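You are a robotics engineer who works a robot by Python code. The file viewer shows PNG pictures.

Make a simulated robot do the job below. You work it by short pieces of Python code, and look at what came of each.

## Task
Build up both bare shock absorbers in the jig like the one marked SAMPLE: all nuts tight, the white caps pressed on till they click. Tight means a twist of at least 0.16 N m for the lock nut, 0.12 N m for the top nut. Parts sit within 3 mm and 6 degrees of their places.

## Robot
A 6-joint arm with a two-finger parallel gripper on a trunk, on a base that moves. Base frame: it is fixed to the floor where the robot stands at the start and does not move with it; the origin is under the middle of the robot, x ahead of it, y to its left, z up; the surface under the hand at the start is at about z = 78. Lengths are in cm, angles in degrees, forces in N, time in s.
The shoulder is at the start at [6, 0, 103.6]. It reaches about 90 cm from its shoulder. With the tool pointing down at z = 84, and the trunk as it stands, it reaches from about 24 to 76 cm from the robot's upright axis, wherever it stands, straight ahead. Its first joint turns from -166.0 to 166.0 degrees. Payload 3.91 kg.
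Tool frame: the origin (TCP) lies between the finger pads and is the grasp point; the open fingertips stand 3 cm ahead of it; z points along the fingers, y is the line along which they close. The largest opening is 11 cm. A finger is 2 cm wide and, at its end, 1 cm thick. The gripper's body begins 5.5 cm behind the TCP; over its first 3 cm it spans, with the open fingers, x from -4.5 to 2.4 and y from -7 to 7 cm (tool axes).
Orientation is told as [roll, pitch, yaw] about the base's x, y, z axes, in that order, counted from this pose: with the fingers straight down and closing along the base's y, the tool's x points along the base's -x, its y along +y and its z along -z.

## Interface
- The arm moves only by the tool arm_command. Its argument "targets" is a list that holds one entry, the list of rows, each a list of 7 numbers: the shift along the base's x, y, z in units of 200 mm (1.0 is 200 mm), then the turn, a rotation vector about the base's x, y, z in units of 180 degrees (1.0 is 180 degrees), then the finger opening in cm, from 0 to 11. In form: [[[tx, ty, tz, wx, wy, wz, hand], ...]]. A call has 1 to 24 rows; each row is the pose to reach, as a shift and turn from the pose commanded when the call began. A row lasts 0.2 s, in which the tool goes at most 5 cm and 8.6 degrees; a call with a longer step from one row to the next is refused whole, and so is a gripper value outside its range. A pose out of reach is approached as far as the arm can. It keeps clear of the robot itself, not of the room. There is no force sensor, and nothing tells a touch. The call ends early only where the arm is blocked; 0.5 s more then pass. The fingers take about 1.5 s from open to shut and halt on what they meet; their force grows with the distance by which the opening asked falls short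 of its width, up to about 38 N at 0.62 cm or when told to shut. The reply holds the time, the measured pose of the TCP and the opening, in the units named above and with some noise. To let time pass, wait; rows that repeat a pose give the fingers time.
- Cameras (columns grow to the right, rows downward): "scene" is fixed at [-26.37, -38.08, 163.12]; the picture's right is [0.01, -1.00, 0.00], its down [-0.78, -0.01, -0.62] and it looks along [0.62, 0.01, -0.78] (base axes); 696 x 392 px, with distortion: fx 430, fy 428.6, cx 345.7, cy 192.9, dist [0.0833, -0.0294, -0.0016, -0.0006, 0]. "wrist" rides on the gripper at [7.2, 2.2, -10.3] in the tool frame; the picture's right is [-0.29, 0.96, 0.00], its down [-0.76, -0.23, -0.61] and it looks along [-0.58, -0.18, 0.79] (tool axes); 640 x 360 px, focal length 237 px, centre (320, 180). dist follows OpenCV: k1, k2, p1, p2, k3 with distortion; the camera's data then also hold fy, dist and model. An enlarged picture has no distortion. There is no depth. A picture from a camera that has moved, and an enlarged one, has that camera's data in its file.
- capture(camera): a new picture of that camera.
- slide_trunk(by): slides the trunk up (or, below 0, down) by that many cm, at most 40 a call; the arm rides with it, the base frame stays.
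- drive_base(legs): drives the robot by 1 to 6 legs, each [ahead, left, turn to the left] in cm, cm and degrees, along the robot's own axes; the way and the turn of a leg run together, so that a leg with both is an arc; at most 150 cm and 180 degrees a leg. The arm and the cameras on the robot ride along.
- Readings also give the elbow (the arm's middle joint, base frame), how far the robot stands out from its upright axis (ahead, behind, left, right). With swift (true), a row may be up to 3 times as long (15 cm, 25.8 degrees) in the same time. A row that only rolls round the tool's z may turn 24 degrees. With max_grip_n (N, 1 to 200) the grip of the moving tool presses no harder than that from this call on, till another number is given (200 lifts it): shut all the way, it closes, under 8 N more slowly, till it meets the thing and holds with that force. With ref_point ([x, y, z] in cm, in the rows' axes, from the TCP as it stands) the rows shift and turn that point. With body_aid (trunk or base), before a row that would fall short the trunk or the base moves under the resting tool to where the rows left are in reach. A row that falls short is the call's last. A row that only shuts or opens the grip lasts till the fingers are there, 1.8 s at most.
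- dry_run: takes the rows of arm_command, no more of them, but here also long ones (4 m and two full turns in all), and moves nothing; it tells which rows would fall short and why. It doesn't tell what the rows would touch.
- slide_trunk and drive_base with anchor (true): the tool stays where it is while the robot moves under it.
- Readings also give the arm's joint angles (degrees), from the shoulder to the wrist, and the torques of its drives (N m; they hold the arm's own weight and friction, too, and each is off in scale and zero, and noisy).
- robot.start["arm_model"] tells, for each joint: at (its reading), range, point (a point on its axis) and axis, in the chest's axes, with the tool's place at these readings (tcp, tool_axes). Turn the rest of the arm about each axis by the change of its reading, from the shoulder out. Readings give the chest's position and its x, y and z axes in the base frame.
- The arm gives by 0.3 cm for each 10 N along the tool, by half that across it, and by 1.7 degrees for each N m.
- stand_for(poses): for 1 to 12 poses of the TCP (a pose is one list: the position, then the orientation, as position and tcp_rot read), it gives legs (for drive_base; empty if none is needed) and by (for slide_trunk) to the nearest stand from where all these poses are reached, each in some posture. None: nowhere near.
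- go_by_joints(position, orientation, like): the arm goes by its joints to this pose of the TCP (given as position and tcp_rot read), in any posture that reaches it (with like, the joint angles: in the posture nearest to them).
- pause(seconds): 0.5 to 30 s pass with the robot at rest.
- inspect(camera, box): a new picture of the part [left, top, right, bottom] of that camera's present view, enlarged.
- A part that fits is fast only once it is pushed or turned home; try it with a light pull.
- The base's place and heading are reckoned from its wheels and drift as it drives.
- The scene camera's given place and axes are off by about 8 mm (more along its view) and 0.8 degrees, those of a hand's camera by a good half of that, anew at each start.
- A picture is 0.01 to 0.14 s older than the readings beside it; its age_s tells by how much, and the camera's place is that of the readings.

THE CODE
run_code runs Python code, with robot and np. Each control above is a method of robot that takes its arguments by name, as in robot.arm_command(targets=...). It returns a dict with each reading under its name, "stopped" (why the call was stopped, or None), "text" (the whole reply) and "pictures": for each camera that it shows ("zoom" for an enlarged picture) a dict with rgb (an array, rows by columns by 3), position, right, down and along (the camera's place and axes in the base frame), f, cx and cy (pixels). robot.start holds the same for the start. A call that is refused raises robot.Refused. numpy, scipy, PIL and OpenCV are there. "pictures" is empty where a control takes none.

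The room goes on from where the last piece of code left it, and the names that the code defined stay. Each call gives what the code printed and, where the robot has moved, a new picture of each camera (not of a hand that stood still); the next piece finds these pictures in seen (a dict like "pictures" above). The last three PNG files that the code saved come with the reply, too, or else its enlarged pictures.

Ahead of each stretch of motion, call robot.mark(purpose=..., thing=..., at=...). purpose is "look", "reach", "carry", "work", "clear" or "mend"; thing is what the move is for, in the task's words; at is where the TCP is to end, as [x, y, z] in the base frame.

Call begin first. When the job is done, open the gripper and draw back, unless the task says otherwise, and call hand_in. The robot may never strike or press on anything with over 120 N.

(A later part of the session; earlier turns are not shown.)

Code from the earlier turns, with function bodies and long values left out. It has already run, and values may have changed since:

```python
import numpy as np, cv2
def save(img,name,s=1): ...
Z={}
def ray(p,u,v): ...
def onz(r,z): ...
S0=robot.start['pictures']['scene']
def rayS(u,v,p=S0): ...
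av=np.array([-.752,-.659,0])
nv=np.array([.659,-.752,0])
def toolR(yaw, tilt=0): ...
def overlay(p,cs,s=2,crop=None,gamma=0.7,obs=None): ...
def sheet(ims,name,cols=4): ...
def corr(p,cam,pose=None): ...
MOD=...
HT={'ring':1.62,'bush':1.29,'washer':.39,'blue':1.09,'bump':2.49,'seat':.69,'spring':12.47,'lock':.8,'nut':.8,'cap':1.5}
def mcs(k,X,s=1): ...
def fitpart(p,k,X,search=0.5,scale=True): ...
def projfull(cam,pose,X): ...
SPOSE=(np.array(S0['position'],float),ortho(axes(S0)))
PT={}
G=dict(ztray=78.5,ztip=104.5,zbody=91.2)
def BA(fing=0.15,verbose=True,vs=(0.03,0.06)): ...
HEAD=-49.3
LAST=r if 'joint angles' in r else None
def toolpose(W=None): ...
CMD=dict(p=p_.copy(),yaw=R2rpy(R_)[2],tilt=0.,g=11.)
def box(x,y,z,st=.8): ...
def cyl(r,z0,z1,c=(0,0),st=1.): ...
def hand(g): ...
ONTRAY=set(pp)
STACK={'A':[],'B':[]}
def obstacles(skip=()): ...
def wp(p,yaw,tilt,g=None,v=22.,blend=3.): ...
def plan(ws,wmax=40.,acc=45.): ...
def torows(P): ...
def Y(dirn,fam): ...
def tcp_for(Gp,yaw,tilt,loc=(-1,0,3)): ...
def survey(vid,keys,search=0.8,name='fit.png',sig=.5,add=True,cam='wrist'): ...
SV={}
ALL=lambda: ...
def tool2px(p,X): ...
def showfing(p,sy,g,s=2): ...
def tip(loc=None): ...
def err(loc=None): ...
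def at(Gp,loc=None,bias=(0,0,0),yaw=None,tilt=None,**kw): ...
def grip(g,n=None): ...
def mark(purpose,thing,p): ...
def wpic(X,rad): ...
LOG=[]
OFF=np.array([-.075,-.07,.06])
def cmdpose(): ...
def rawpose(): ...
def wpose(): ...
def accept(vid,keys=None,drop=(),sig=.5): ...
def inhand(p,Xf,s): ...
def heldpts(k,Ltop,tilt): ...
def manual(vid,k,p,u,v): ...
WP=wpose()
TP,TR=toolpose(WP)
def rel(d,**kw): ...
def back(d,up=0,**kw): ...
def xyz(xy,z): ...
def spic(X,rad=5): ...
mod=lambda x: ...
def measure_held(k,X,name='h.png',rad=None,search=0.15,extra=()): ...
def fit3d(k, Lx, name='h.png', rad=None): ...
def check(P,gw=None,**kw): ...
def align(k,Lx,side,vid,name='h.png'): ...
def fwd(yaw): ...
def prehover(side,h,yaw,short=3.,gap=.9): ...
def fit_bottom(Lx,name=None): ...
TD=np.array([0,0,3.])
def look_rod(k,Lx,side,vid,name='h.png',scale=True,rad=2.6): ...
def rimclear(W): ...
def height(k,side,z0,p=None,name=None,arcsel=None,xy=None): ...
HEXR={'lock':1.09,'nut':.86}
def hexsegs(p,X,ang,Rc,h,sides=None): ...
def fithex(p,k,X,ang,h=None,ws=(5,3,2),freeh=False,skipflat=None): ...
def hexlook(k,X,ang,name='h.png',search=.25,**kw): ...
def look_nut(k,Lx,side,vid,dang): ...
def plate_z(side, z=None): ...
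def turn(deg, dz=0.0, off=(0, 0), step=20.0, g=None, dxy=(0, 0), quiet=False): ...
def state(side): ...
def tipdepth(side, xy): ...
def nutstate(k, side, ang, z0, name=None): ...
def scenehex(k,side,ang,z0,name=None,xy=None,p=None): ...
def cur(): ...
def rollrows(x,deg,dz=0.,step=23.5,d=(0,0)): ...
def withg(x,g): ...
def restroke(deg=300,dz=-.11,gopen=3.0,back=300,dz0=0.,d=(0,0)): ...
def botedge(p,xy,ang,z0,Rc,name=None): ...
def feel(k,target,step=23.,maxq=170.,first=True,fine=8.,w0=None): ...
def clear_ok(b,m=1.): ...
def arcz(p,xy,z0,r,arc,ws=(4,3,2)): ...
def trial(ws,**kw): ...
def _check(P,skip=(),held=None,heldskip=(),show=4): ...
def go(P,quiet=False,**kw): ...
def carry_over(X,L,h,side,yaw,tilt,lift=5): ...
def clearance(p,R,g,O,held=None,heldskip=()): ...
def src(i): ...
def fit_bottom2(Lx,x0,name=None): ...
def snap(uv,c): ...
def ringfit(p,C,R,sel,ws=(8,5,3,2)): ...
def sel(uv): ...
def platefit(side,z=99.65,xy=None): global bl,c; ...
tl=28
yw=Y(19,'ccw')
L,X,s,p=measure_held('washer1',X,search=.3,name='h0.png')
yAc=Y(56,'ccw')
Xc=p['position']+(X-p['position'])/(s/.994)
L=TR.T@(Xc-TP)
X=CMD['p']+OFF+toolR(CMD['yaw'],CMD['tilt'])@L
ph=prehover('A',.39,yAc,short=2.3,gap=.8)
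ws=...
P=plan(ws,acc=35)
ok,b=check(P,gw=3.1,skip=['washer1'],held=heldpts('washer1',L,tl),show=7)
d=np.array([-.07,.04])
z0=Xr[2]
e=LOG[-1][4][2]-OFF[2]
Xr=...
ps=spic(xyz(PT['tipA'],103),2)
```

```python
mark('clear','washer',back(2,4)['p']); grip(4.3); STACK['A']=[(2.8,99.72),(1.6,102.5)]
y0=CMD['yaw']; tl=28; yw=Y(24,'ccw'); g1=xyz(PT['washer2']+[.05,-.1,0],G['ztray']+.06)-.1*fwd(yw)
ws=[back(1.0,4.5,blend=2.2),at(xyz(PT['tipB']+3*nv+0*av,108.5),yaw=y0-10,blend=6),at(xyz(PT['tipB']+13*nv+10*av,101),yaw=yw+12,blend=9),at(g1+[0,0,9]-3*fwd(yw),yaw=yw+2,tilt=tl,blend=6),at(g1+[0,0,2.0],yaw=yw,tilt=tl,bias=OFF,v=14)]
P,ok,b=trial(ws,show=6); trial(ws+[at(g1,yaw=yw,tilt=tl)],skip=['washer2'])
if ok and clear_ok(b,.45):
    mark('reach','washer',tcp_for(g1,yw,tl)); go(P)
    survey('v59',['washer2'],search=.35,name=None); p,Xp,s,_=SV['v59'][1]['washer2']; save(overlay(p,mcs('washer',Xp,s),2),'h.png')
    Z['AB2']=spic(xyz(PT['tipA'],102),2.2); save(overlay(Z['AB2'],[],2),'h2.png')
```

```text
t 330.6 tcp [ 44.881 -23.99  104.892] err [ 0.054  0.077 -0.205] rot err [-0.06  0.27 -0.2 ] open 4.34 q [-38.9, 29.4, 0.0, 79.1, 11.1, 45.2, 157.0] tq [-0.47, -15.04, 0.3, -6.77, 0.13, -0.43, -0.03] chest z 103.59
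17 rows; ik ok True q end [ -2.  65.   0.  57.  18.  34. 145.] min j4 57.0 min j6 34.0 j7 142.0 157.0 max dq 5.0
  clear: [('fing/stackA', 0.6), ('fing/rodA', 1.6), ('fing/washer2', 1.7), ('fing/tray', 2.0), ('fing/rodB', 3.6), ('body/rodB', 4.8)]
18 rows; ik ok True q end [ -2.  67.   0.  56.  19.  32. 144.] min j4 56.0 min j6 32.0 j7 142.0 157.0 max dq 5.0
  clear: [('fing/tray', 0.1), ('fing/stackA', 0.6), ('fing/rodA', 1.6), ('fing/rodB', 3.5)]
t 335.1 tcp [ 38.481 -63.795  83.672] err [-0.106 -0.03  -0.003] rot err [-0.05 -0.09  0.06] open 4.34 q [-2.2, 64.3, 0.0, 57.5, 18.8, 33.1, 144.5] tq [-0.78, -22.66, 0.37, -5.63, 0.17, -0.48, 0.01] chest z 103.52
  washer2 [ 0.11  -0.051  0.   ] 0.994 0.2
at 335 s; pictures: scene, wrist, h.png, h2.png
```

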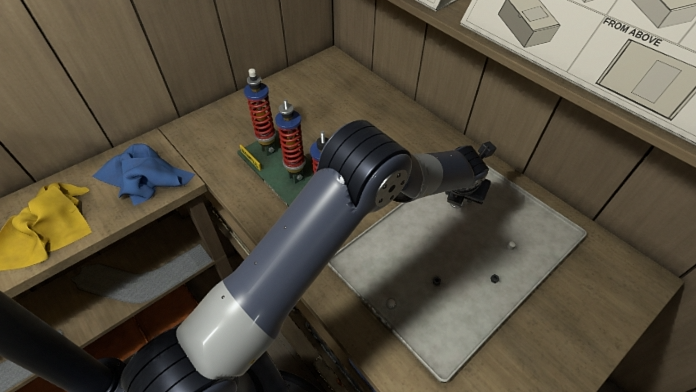

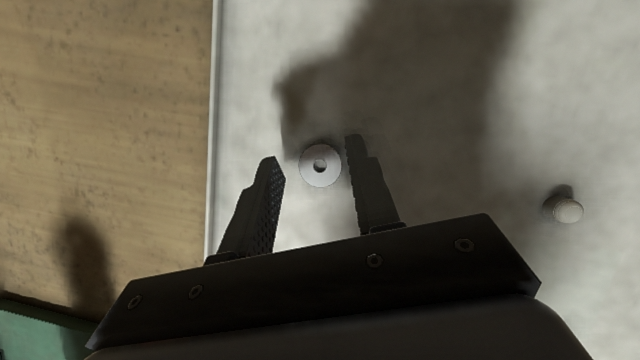

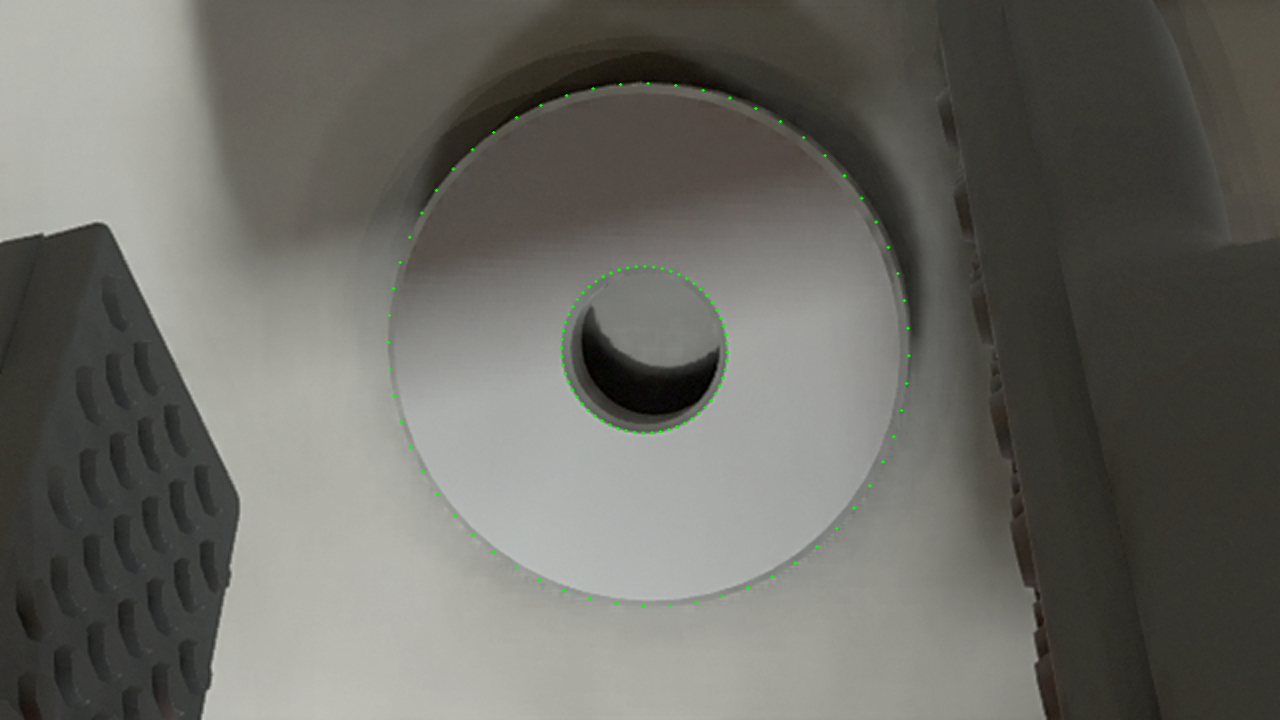

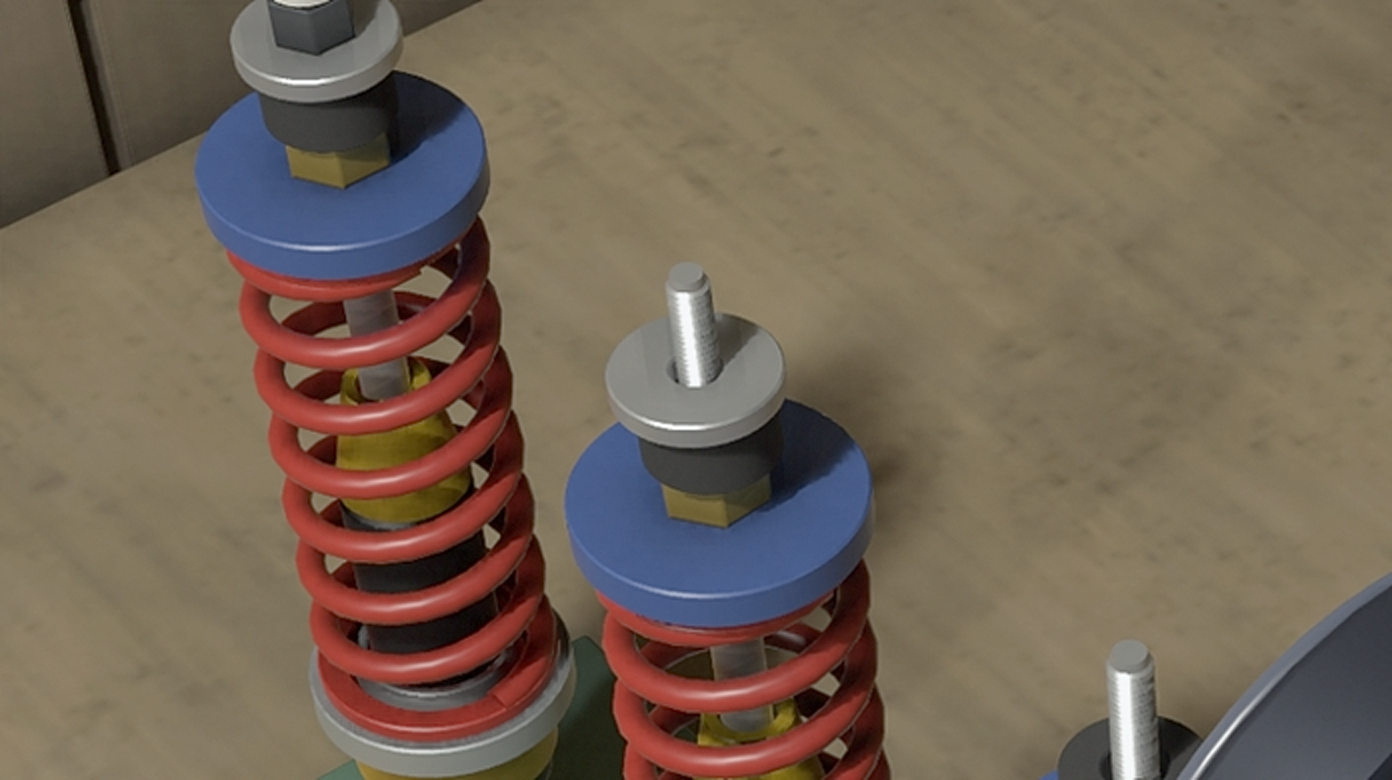

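```python
Xp=xyz(Xp,G['ztray']+.39); g1=xyz(Xp,78.51)-.08*fwd(yw); bb=(err()+OFF)/2; bb[2]=0
go(plan([at(g1+[0,0,.5],bias=bb,v=6,blend=.1),at(g1,bias=bb,v=2.5)])); print('corner',tip()-g1)
grip(0,15)
L,X,s,p=measure_held('washer2',Xp,search=.3,name='h0.png'); print('part-corner',X-tip(),(X-tip())@fwd(yw))
Xc=p['position']+(X-p['position'])/(s/.994); L=TR.T@(Xc-TP); print(L)
X=CMD['p']+OFF+toolR(CMD['yaw'],CMD['tilt'])@L
yBc=Y(66,'ccw'); ph=xyz([36.05,-32.38],G['ztip']+.39+.35)
ws=[at(X+[0,0,2],L,bias=OFF,v=6,blend=.5),at(X+[0,0,13]-3*nv,L,yaw=yw+6,v=18,blend=6),at(ph+[0,0,2.4]+8*nv+3*av,L,yaw=yBc-10,v=22,blend=5),at(ph+[0,0,1.2],L,yaw=yBc,bias=OFF,v=14,blend=.8),at(ph,L,yaw=yBc,bias=OFF,v=5)]
P=plan(ws,acc=35); ok,b=check(P,gw=3.1,skip=['washer2'],held=heldpts('washer2',L,tl),show=7)
b.pop(('held','rodB'))
if ok and clear_ok(b,.6) and abs(LAST['opening']-3.11)<.1 and abs(L[2]-2.65)<.15 and abs(L[0]+.76)<.15:
    mark('carry','washer',at(xyz(PT['tipB'],102.45),L,yaw=yBc)['p']); go(P); ONTRAY.discard('washer2')
    Xr,Xt=look_rod('washer2',L,'B','v60',rad=1.0)
```

```text
t 336.1 tcp [ 38.62  -63.772  81.626] err [-0.058 -0.028 -0.002] rot err [ 0.01 -0.04  0.05] open 4.34 q [-2.3, 66.6, 0.0, 57.0, 19.6, 31.5, 143.6] tq [-0.39, -22.59, 0.42, -5.75, 0.15, -0.47, 0.03] chest z 103.52
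corner [ 0.032  0.024 -0.002]
t 337.4 tcp [ 38.569 -63.775  81.596] err [-0.108 -0.032 -0.033] rot err [0.04 0.05 0.05] open 3.16 q [-2.3, 66.6, 0.0, 56.7, 19.3, 31.8, 144.0] tq [-0.8, -22.45, 0.35, -5.82, 0.1, -0.39, 0.0] chest z 103.52
washer2 held: in tool [-0.728  0.011  2.613] world [ 39.091 -64.032  78.947] scale 0.992 res 0.21
part-corner [ 0.049 -0.035  0.47 ] 0.05931617250731146
[-0.748  0.004  2.643]
17 rows; ik ok True q end [-22.  20.   0.  87.  23.  54. 126.] min j4 57.0 min j6 32.0 j7 126.0 145.0 max dq 5.0
  clear: [('fing/tray', 0.6), ('held/tray', 0.6), ('held/rodB', 1.0), ('fing/rodB', 1.0), ('fing/stackB', 2.8), ('held/stackB', 2.9), ('cam/shelf', 3.9)]
t 341.1 tcp [ 35.537 -32.514 108.171] err [-0.03  -0.041  0.162] rot err [-0.08  0.04 -0.01] open 3.16 q [-22.5, 19.8, 0.0, 86.8, 23.2, 54.6, 126.1] tq [-0.72, -12.39, 0.35, -6.79, 0.37, -0.38, 0.01] chest z 103.62
  tipB [ 0.008 -0.07   0.   ] 0.973 0.18
held shift [-0.004  0.001  0.   ] scale 0.991 0.22 tip [ 36.032 -32.375 104.643] tip-held [-0.057 -0.021 -0.842] by scale [-0.112  0.029 -1.222]
at 341 s; pictures: scene, wrist, h0.png, h.png
```

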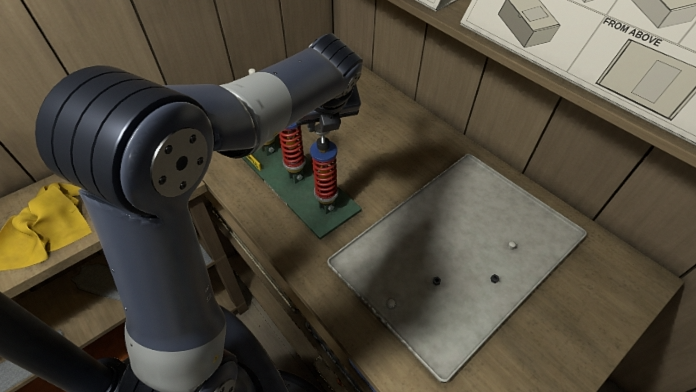

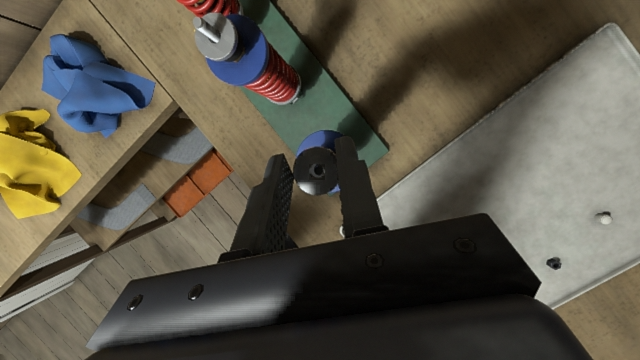

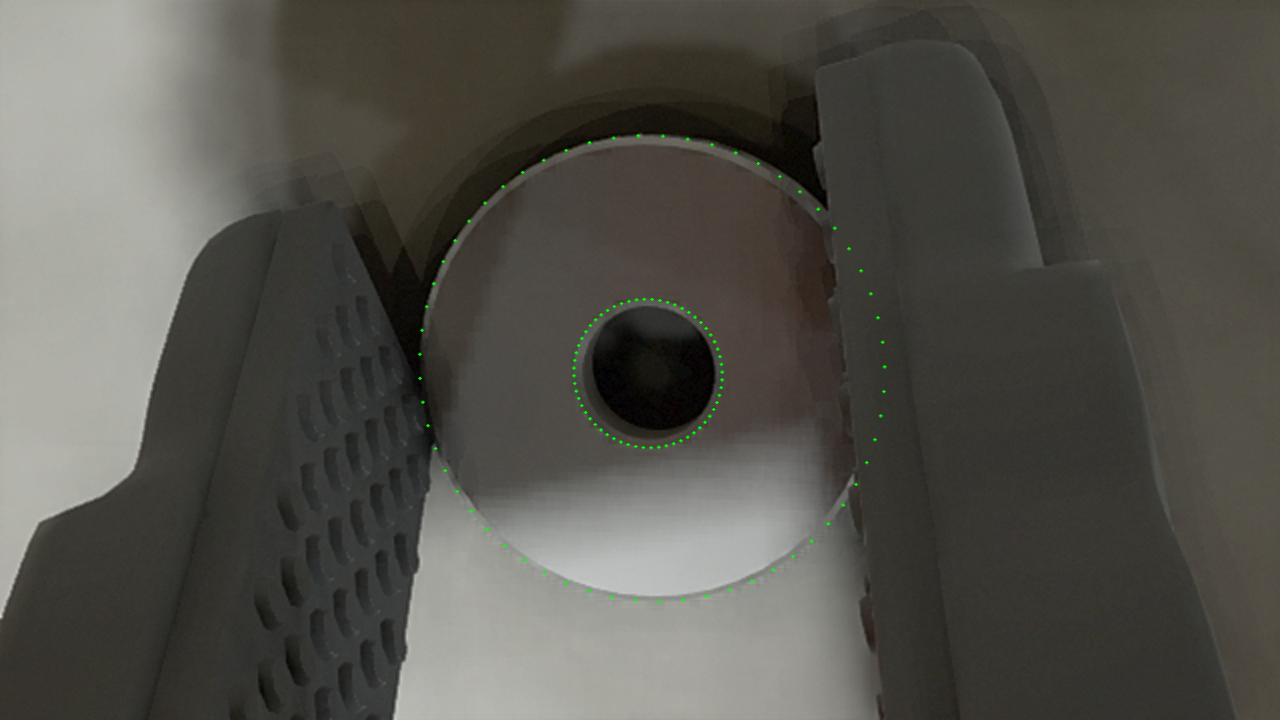

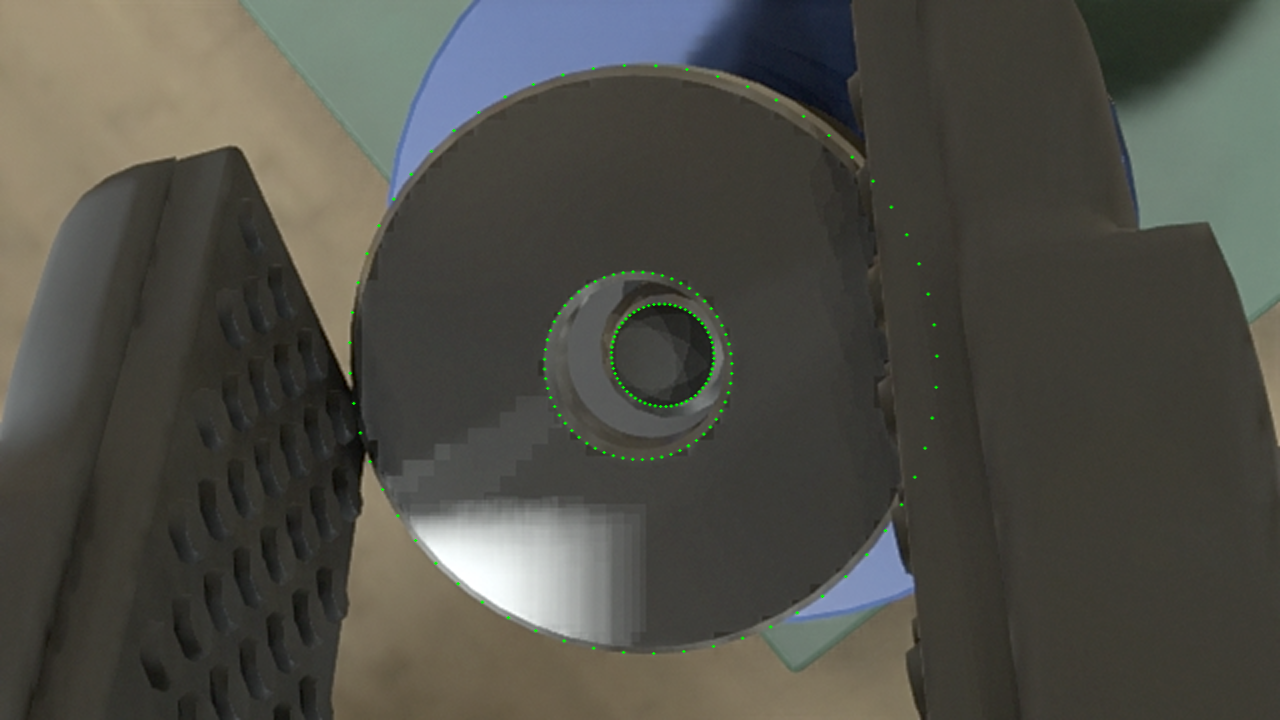

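```python
d=np.array([-.02,-.01]); z0=CMD['p'][2]+OFF[2]+(toolR(CMD['yaw'],CMD['tilt'])@L)[2]
go(plan([rel([*d,-.3],v=2,blend=.05),rel([*d,-1.3],v=1.8)]))
Xr,Xt=look_rod('washer2',L,'B','v61',rad=1.2); e=LOG[-1][4][2]-OFF[2]; print('z lag',e)
if e<.25 and np.hypot(*(Xr-tip(L))[:2])<.06 and LAST['joint torques'][1]<-11.2:
    dz=102.49-(z0-1.3)
    go(plan([rel([0,0,dz+.4],v=4,blend=.2),rel([0,0,dz],v=2)]))
    Xr,Xt=look_rod('washer2',L,'B','v62',rad=2); print(Xr,LOG[-1][4])
ps=spic(xyz(PT['tipB'],103),2); save(overlay(ps,[],2),'h2.png')
```

```text
t 342.2 tcp [ 35.495 -32.525 106.727] err [-0.053 -0.042  0.019] rot err [-0.06  0.02 -0.05] open 3.16 q [-22.3, 20.6, 0.0, 88.4, 24.0, 52.3, 124.7] tq [-0.25, -12.63, 0.35, -6.52, 0.42, -0.35, -0.04] chest z 103.62
  tipB [0.029 0.002 0.   ] 0.986 0.32
held shift [-0.003 -0.001  0.   ] scale 0.992 0.23 tip [ 36.054 -32.303 104.643] tip-held [0.006 0.064 0.601] by scale [-0.018  0.088  0.444]
z lag -0.07455796206037973
t 343.1 tcp [ 35.517 -32.526 105.258] err [-0.031 -0.043  0.143] rot err [-0.12 -0.05 -0.06] open 3.16 q [-22.5, 21.7, 0.0, 89.8, 24.7, 49.9, 123.5] tq [0.03, -12.06, 0.39, -5.11, 0.16, 0.0, -0.05] chest z 103.63
  tipB [-0.023 -0.05   0.   ] 0.981 0.34
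held shift [-0.004 -0.002  0.   ] scale 0.992 0.21 tip [ 36.002 -32.355 104.643] tip-held [-0.071  0.017  2.07 ] by scale [-0.108  0.052  1.858]
[ 36.072 -32.372 102.573] [ 0.005 -0.022  0.211]
at 343 s; pictures: scene, wrist, h.png, h2.png
```

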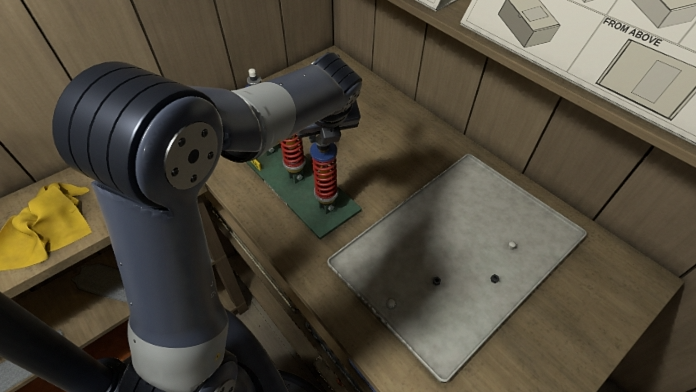

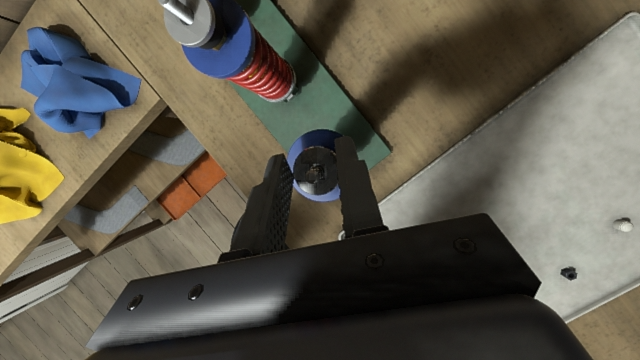

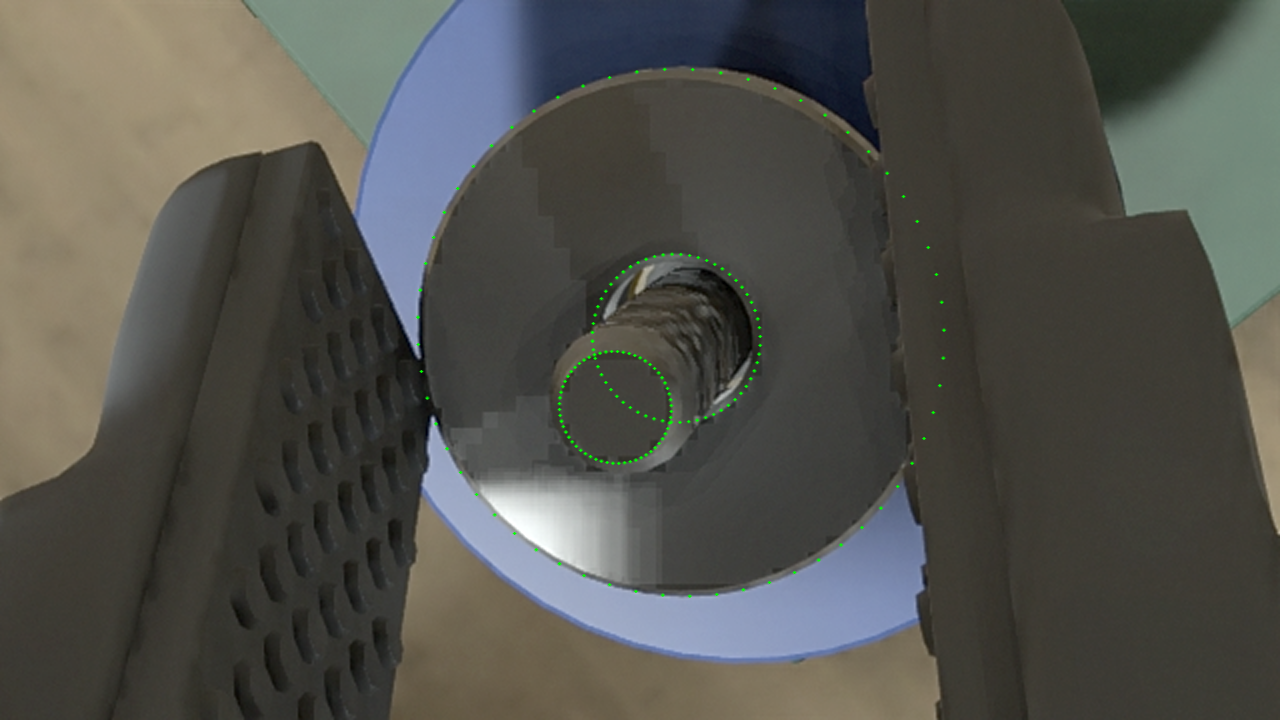

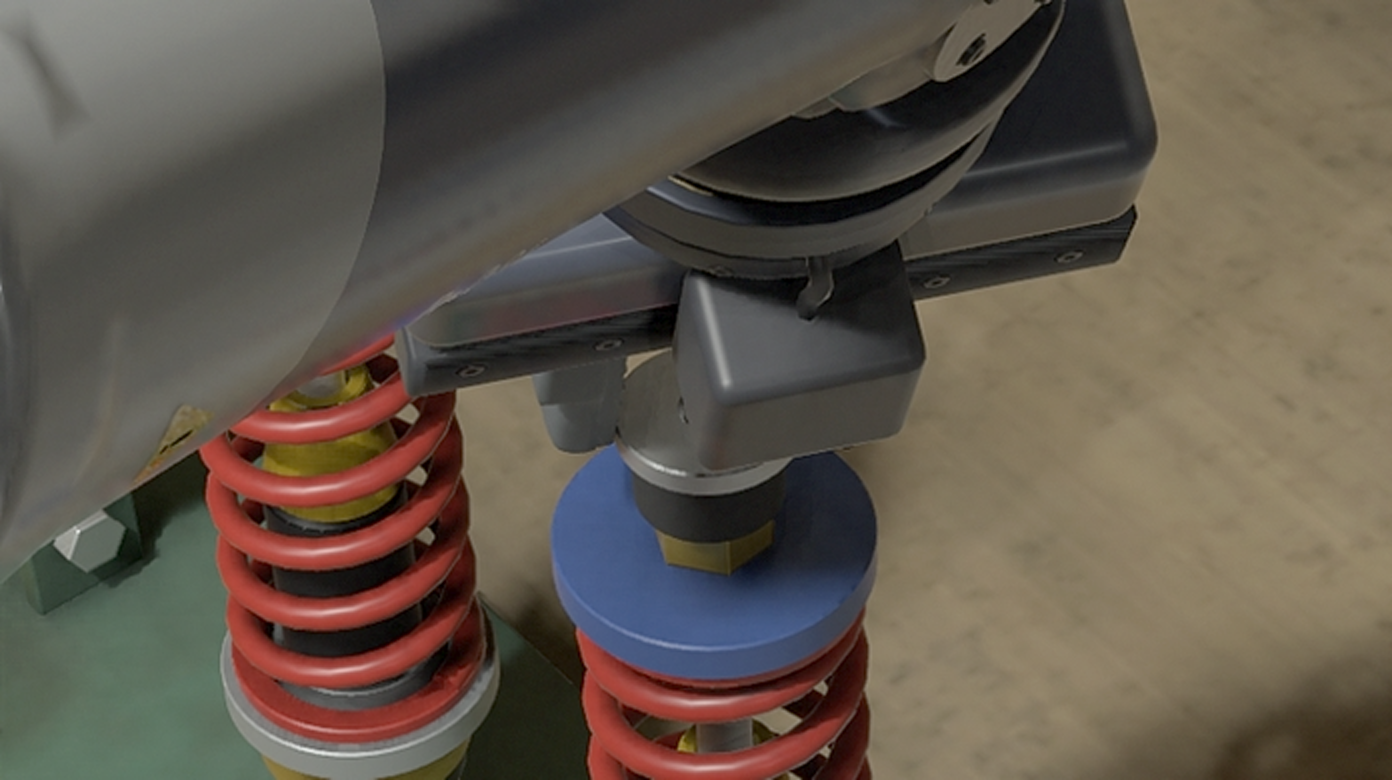

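```python
mark('clear','washer',back(1,4)['p']); grip(4.3); STACK['B']=[(2.8,99.72),(1.6,102.5)]
y0=CMD['yaw']; yn=-14.5; g1=xyz(PT['nut1']+[.08,-.08,0],G['ztray']+.1)
ws=[back(.8,4.5,blend=2.2),at(xyz(PT['tipB']+4*nv+7*av,106),TD,yaw=y0+32,tilt=16,g=3.4,blend=5),at(g1+[1.5,2,9],TD,yaw=yn-22,tilt=0,g=2.9,blend=7),at(g1+[0,0,2.0],TD,yaw=yn,tilt=0,bias=OFF,v=14)]
P,ok,b=trial(ws,show=6)
if ok and clear_ok(b,.45):
    mark('reach','black top nut',g1+[0,0,3]); go(P)
    Xq,ang,s,p=hexlook('nut1',PT['nut1']+[.08,-.08,0],-14.5,search=.35,freeh=True)
    Z['AB3']=spic(xyz(PT['tipB'],102),2.2); save(overlay(Z['AB3'],[],2),'h2.png')
```

```text
t 343.7 tcp [ 35.525 -32.556 105.178] err [-0.023 -0.073  0.062] rot err [-0.13  0.01 -0.06] open 4.32 q [-22.5, 21.7, 0.0, 89.9, 24.8, 49.9, 123.5] tq [-0.59, -12.38, 0.43, -6.65, 0.26, -0.2, 0.02] chest z 103.62
24 rows; ik ok True q end [  6.  51.   0.  82.  -0.  47. -41.] min j4 69.0 min j6 47.0 j7 -41.0 125.0 max dq 9.0
  clear: [('fing/stackB', 0.6), ('fing/nut1', 1.4), ('fing/rodB', 1.6), ('fing/tray', 2.0), ('fing/nut2', 5.6), ('body/rodB', 6.6)]
t 349.0 tcp [ 17.505 -56.902  83.633] err [-0.137 -0.056  0.037] rot err [ 0.07 -0.01 -0.01] open 2.99 q [6.0, 50.2, 0.0, 82.3, 0.1, 47.6, -40.9] tq [-0.73, -18.36, 0.36, -4.41, -0.07, 0.11, 0.04] chest z 103.51
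nut1 hex [ 17.425 -56.893 -13.904   1.014   0.946] res 0.22
  in tool [ 0.079 -0.017  4.264]
at 349 s; pictures: scene, wrist, h.png, h2.png
```

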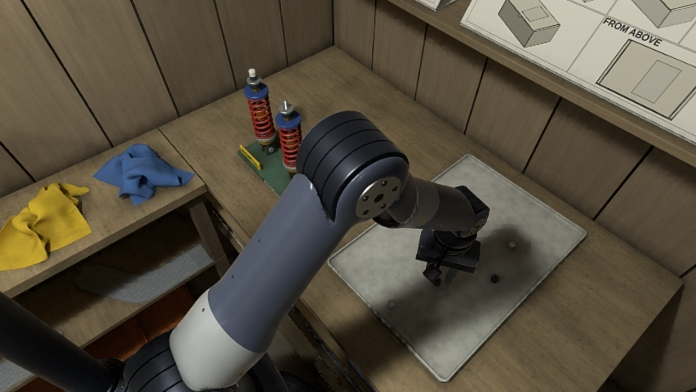

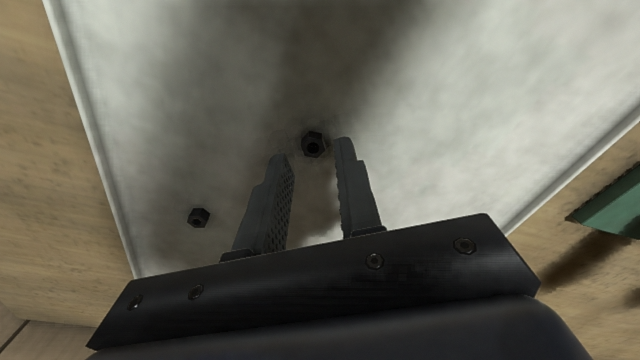

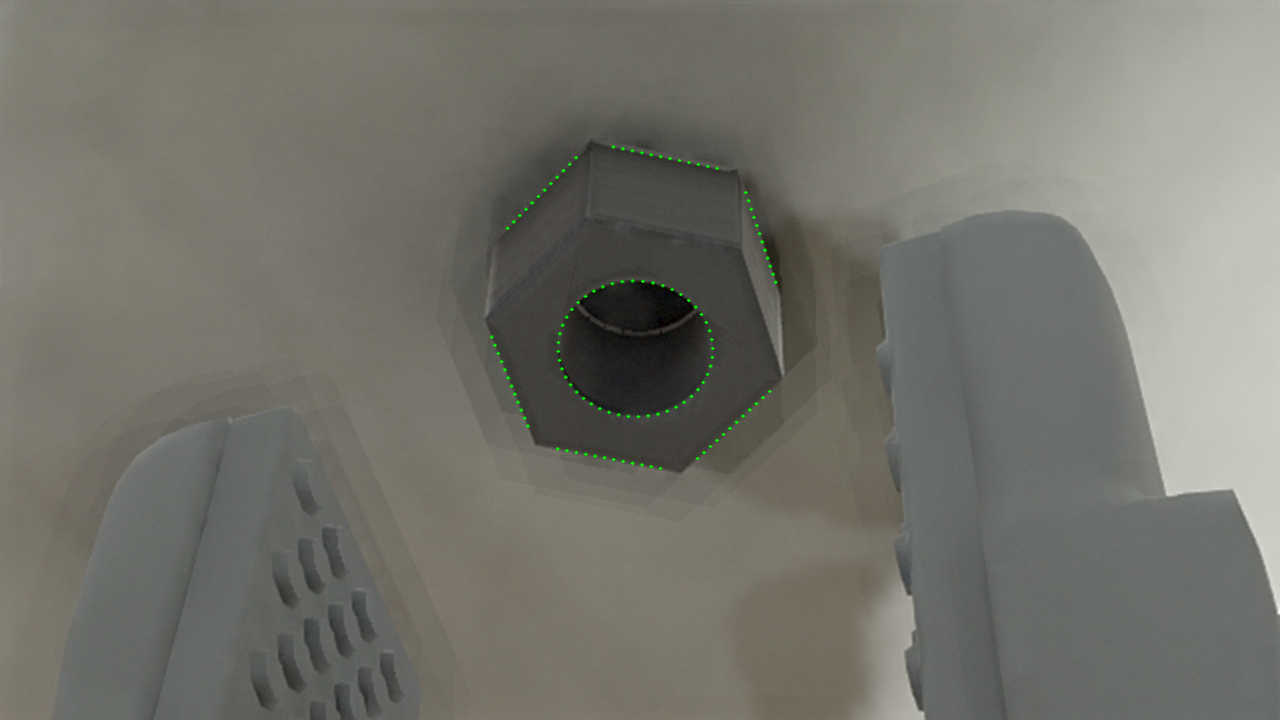

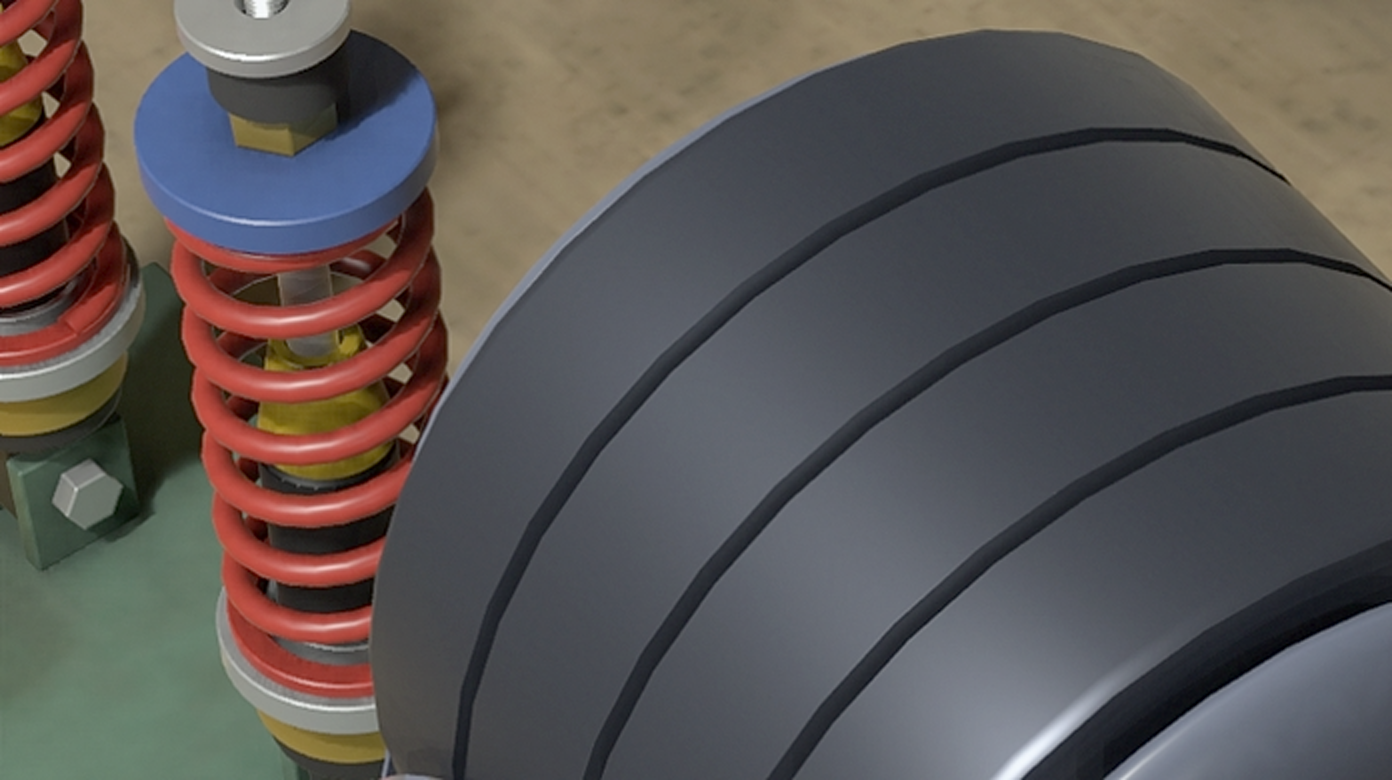

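```python
HT['nut']=.94; HEXR['nut']=.87; MOD['nut']=[(0,.44,'full')]
for k in('nut1','nut2'): PT[k][2]=G['ztray']+HT['nut']
X2,ang2,s,p=hexlook('nut2',PT['nut2'],-3,search=.4,freeh=True,name='h1.png'); PT['nut2'][:2]=X2[:2]
Xq,ang,s,p=hexlook('nut1',xyz(Xq-[.08,0,0],PT['nut1'][2]),ang,search=.2,freeh=True,name=None)
yn=ang; g1=xyz(Xq,G['ztray']+.2)
go(plan([at(g1,TD,yaw=yn,bias=(err(TD)+OFF)/2,v=6)]),quiet=True); print('tips',tip(TD)-g1,LAST['joint torques'])
grip(0,38)
X,a,s,p=hexlook('nut1',Xq,ang,skipflat=yn+90,name='h0.png',freeh=True); L=TR.T@(X-TP); dang=a-CMD['yaw']
```

```text
nut2 hex [ 14.961 -65.216   9.21    1.013   0.94 ] res 0.0
  in tool [ 0.379 -8.691  4.126]
nut1 hex [ 17.365 -56.852 -14.003   0.993   0.935] res 0.22
  in tool [0.147 0.008 4.137]
tips [ 0.015 -0.055 -0.087] [-0.47, -18.76, 0.46, -4.34, -0.03, 0.01, 0.02]
t 350.7 tcp [ 17.365 -56.94   81.694] err [-0.105 -0.15  -0.015] rot err [0.15 0.04 0.01] open 1.41 q [6.3, 52.5, 0.0, 82.4, 0.0, 45.4, -41.6] tq [-0.52, -18.48, 0.5, -4.07, -0.02, 0.06, 0.01] chest z 103.51
nut1 hex [ 17.421 -56.916 -14.155   0.99    0.935] res 0.26
  in tool [-0.051  0.032  2.197]
at 351 s; pictures: scene, wrist, h1.png, h0.png
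```

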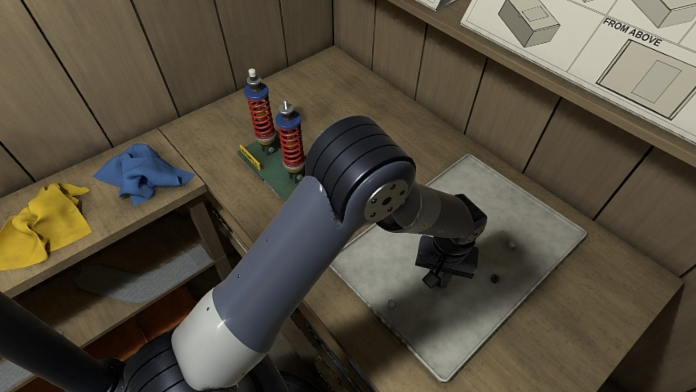

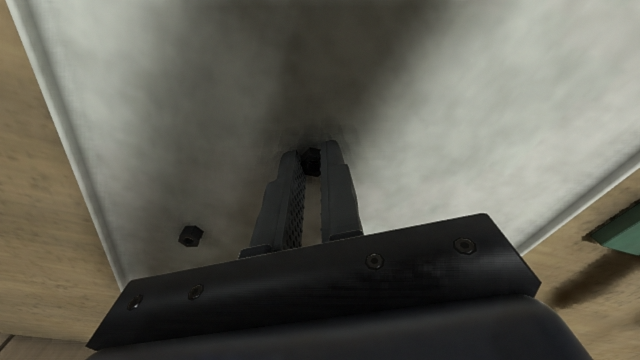

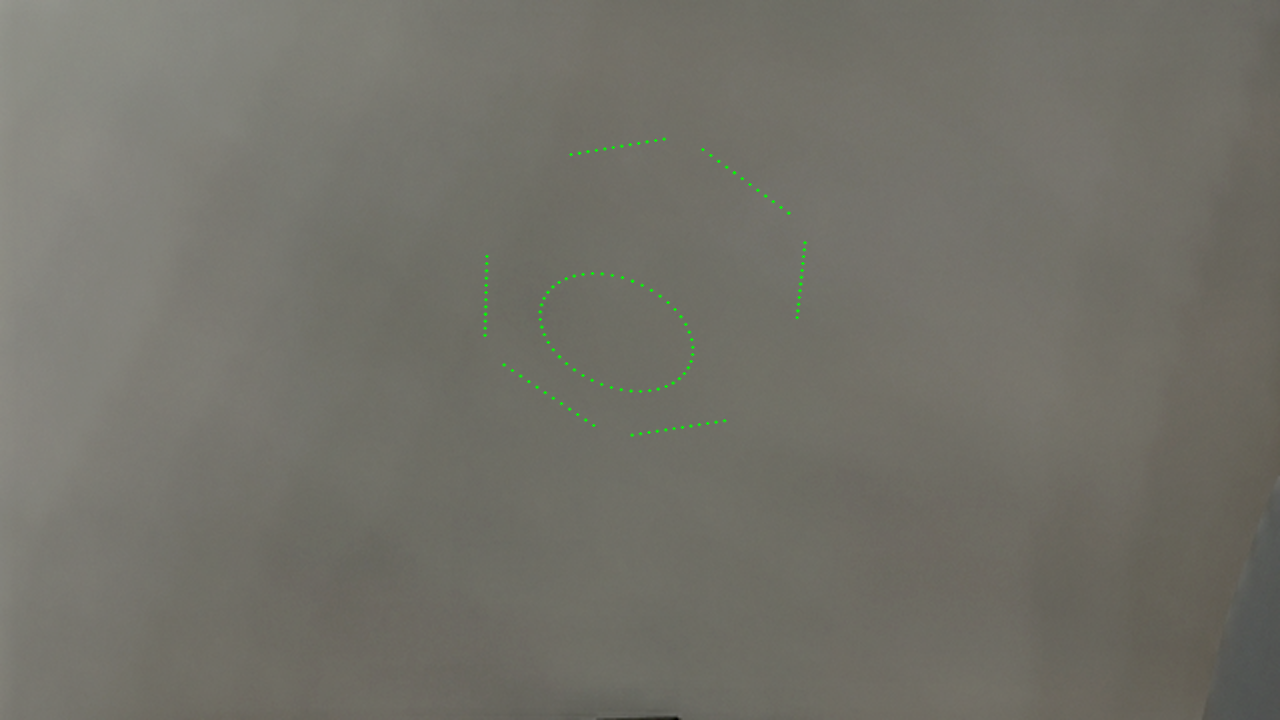

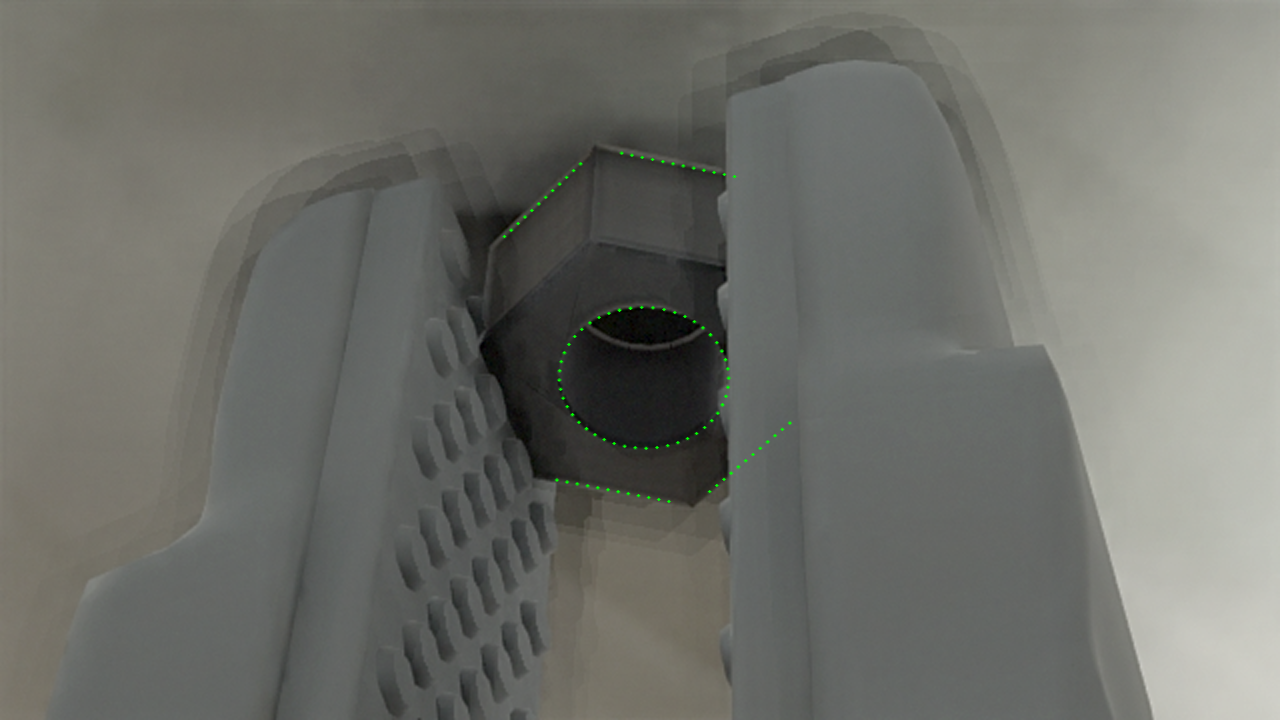

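```python
Wc=corr(robot.capture(camera='wrist')['pictures']['wrist'],'wrist',WP); Sn=robot.capture(camera='scene')['pictures']['scene']
Sc=corr(S0,'scene',SPOSE)
print('wrist',onz(ray(Wc,189,239),79.5),'scene',onz(rayS(495,278,Sc),79.5))
A_=cv2.resize(S0['rgb'][140:392,310:610],None,fx=2.3,fy=2.3,interpolation=cv2.INTER_CUBIC); B_=cv2.resize(Sn['rgb'][140:392,310:610],None,fx=2.3,fy=2.3,interpolation=cv2.INTER_CUBIC)
save(np.hstack([A_,B_]),'h.png')
print([(v,np.round(o[1]['nut2'][1],2),round(o[1]['nut2'][3],2)) for v,o in SV.items() if 'nut2' in o[1]])
Xn=onz(ray(Wc,189,239),79.5); p=wpic(Xn,2); save(overlay(p,mcs('nut',Xn),2),'h1.png')
```

```text
wrist [ 18.217 -68.818  79.5  ] scene [ 18.308 -69.117  79.5  ]
[('v3', array([ 15.33, -65.25,  79.31]), 0.2), ('v5b', array([ 15.34, -65.37,  79.44]), 0.0), ('v11', array([ 15.02, -65.56,  79.36]), 0.0), ('v25', array([ 15.61, -65.17,  79.36]), 0.56)]
at 351 s; pictures: h.png, h1.png
```

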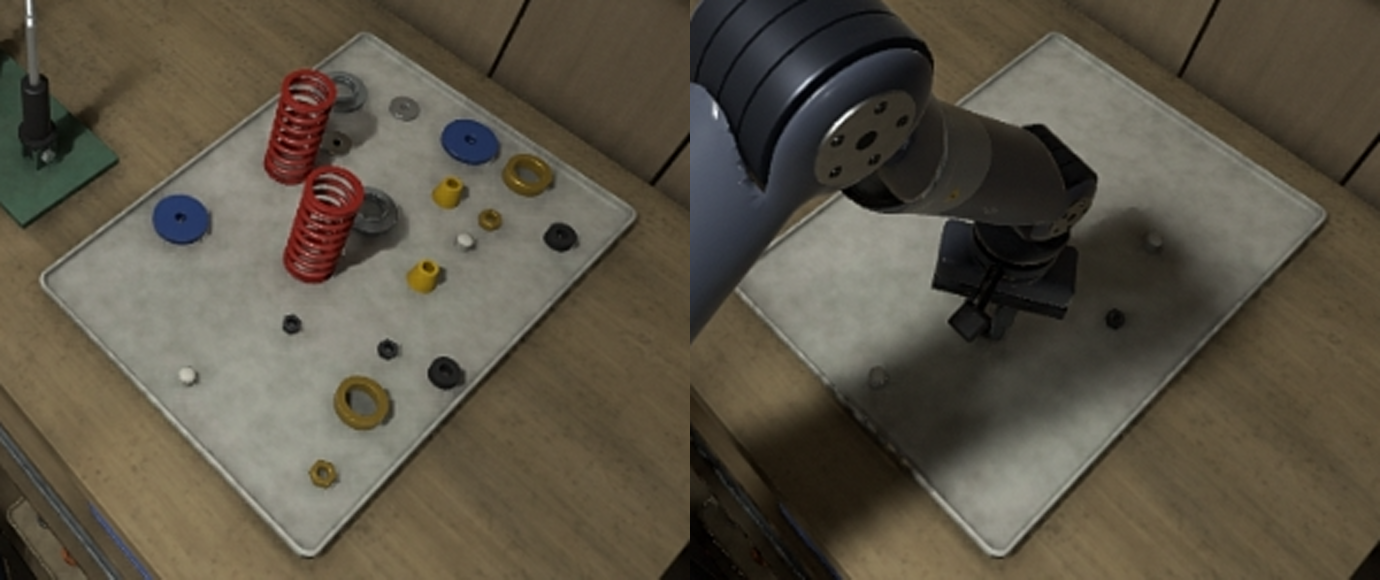

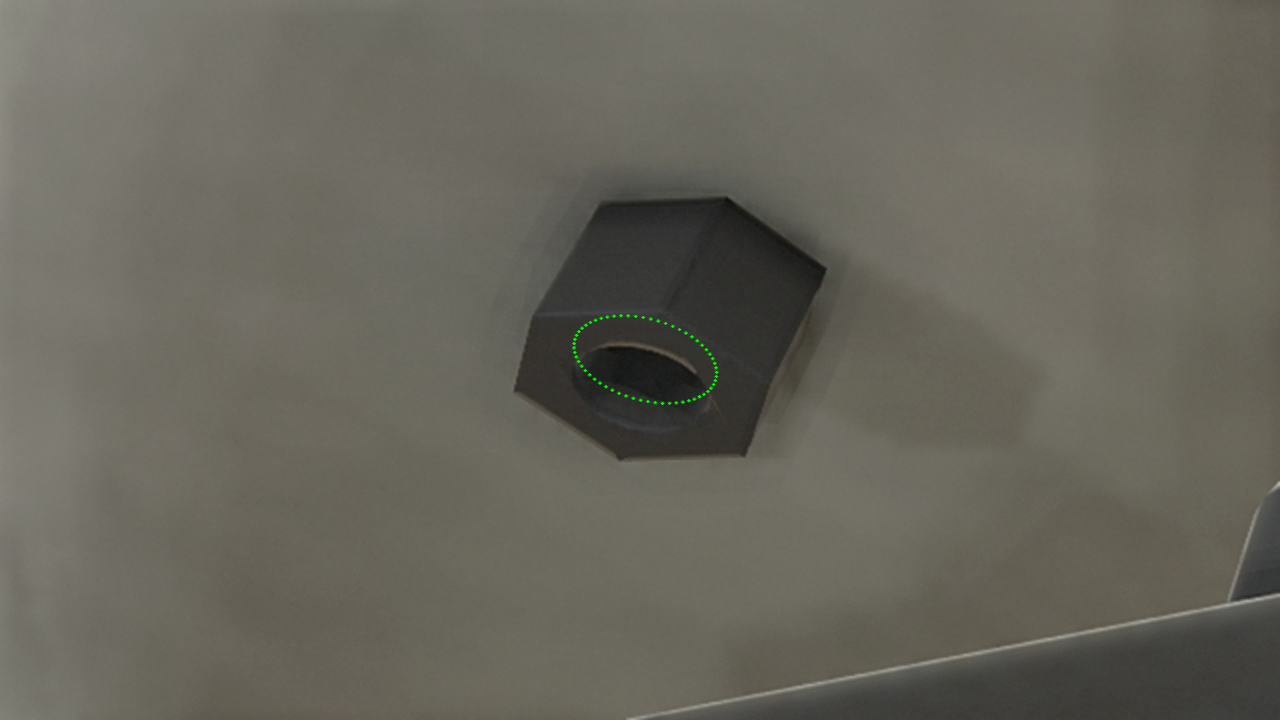

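```python
PT['nut2']=xyz([18.35,-69.05],G['ztray']+HT['nut'])
best=[]
for a0 in (0,15,30,45):
    try:
        Xf,s,res=fitpart(p,'nut2',PT['nut2'],search=.3,scale=False); X2,a2,s2,im=fithex(p,'nut2',Xf,a0,ws=(8,5,3,2)); best.append((X2,a2,s2,im))
    except Exception as e: print(e)
sheet([cv2.resize(b_[3][100:600,400:900],(330,330)) for b_ in best],'h1.png',4)
y4=HEAD+166+30.8; TIPB=np.array([36.04,-32.38])
ph=xyz(TIPB,G['ztip']+HT['nut']+.45)-1.45*fwd(y4)
ws=[at(X+[0,0,8],L,yaw=yn+18,v=16,blend=5),at(ph+[-5,-6,1.8],L,yaw=y4-36,blend=6),at(ph+[0,0,.8],L,yaw=y4-4,bias=OFF,v=12,blend=.8),at(ph,L,yaw=y4,bias=OFF,v=8)]
P,ok,b=trial(ws,gw=1.4,skip=['nut1'],held=heldpts('nut1',L,0),show=6)
if ok and clear_ok(b,.3):
    mark('carry','black top nut',at(xyz(TIPB,104),L,yaw=y4)['p']); go(P); ONTRAY.discard('nut1')
    Xr,Xt=look_nut('nut1',L,'B','v63',dang)
    ps=spic(xyz(PT['tipB'],104),2); save(overlay(ps,mcs('nut',Xr)+mcs('tip',PT['tipB']),3)[100:1000,500:1600],'h2.png')
```

```text
nut2 hex [ 18.408 -69.085   2.147   0.989   1.   ] res 0.27
nut2 hex [ 18.408 -69.085   2.185   0.989   1.   ] res 0.27
nut2 hex [ 18.41  -69.086  16.137   0.993   1.021] res 0.52
nut2 hex [ 18.409 -69.085  61.998   0.987   1.002] res 0.29
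24 rows; ik ok True q end [ -31.   28.    0.   71.    0.   81. -166.] min j4 70.0 min j6 45.0 j7 -166.0 -42.0 max dq 7.0
  clear: [('held/rodB', 0.3), ('fing/rodB', 0.5), ('held/tray', 0.7), ('fing/tray', 0.8), ('held/stackB', 2.5), ('fing/stackB', 2.7)]
at 351 s; pictures: h1.png
```

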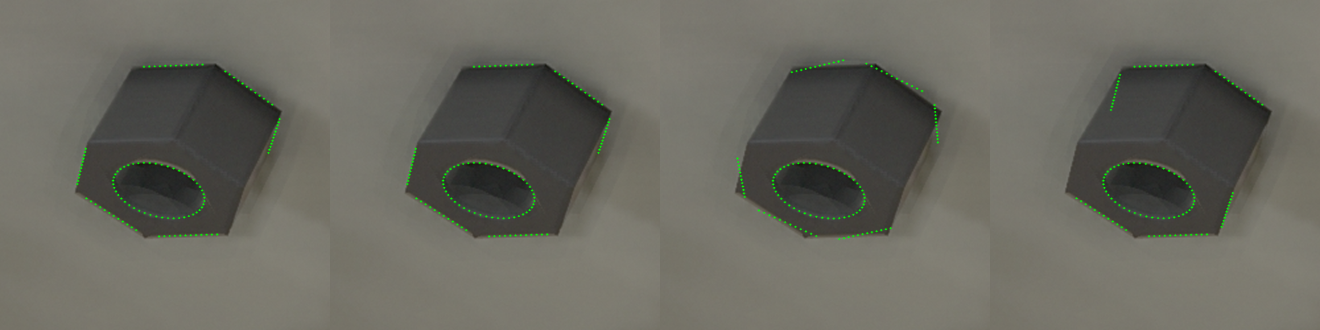

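```python
PT['nut2']=xyz(best[0][0],G['ztray']+HT['nut']); ANG2=best[0][1]
mark('carry','black top nut',at(xyz(TIPB,104),L,yaw=y4)['p']); go(P); ONTRAY.discard('nut1')
Xr,Xt=look_nut('nut1',L,'B','v63',dang)
ps=spic(xyz(PT['tipB'],104),2); save(overlay(ps,mcs('nut',Xr)+mcs('tip',PT['tipB']),3)[100:1000,500:1600],'h2.png')
```

```text
t 355.8 tcp [ 34.875 -31.592 108.146] err [-0.077 -0.061 -0.024] rot err [-0.03 -0.05  0.06] open 1.41 q [-31.2, 28.3, 0.0, 70.9, 0.0, 80.6, -165.8] tq [-0.69, -15.35, 0.38, -6.45, 0.02, -0.06, -0.02] chest z 103.59
nut1 hex [ 34.818 -31.588 147.02    0.997   0.94 ] res 0.51
  in tool [-0.053  0.027  2.197]
  tipB [-0.013 -0.166  0.   ] 0.988 0.24
held shift [0.001 0.005 0.   ] tip [ 36.012 -32.471 104.643] tip-held [ 1.193 -0.883 -1.306] by scale [ 1.176 -0.858 -1.368]
at 356 s; pictures: scene, wrist, h.png, h2.png
```

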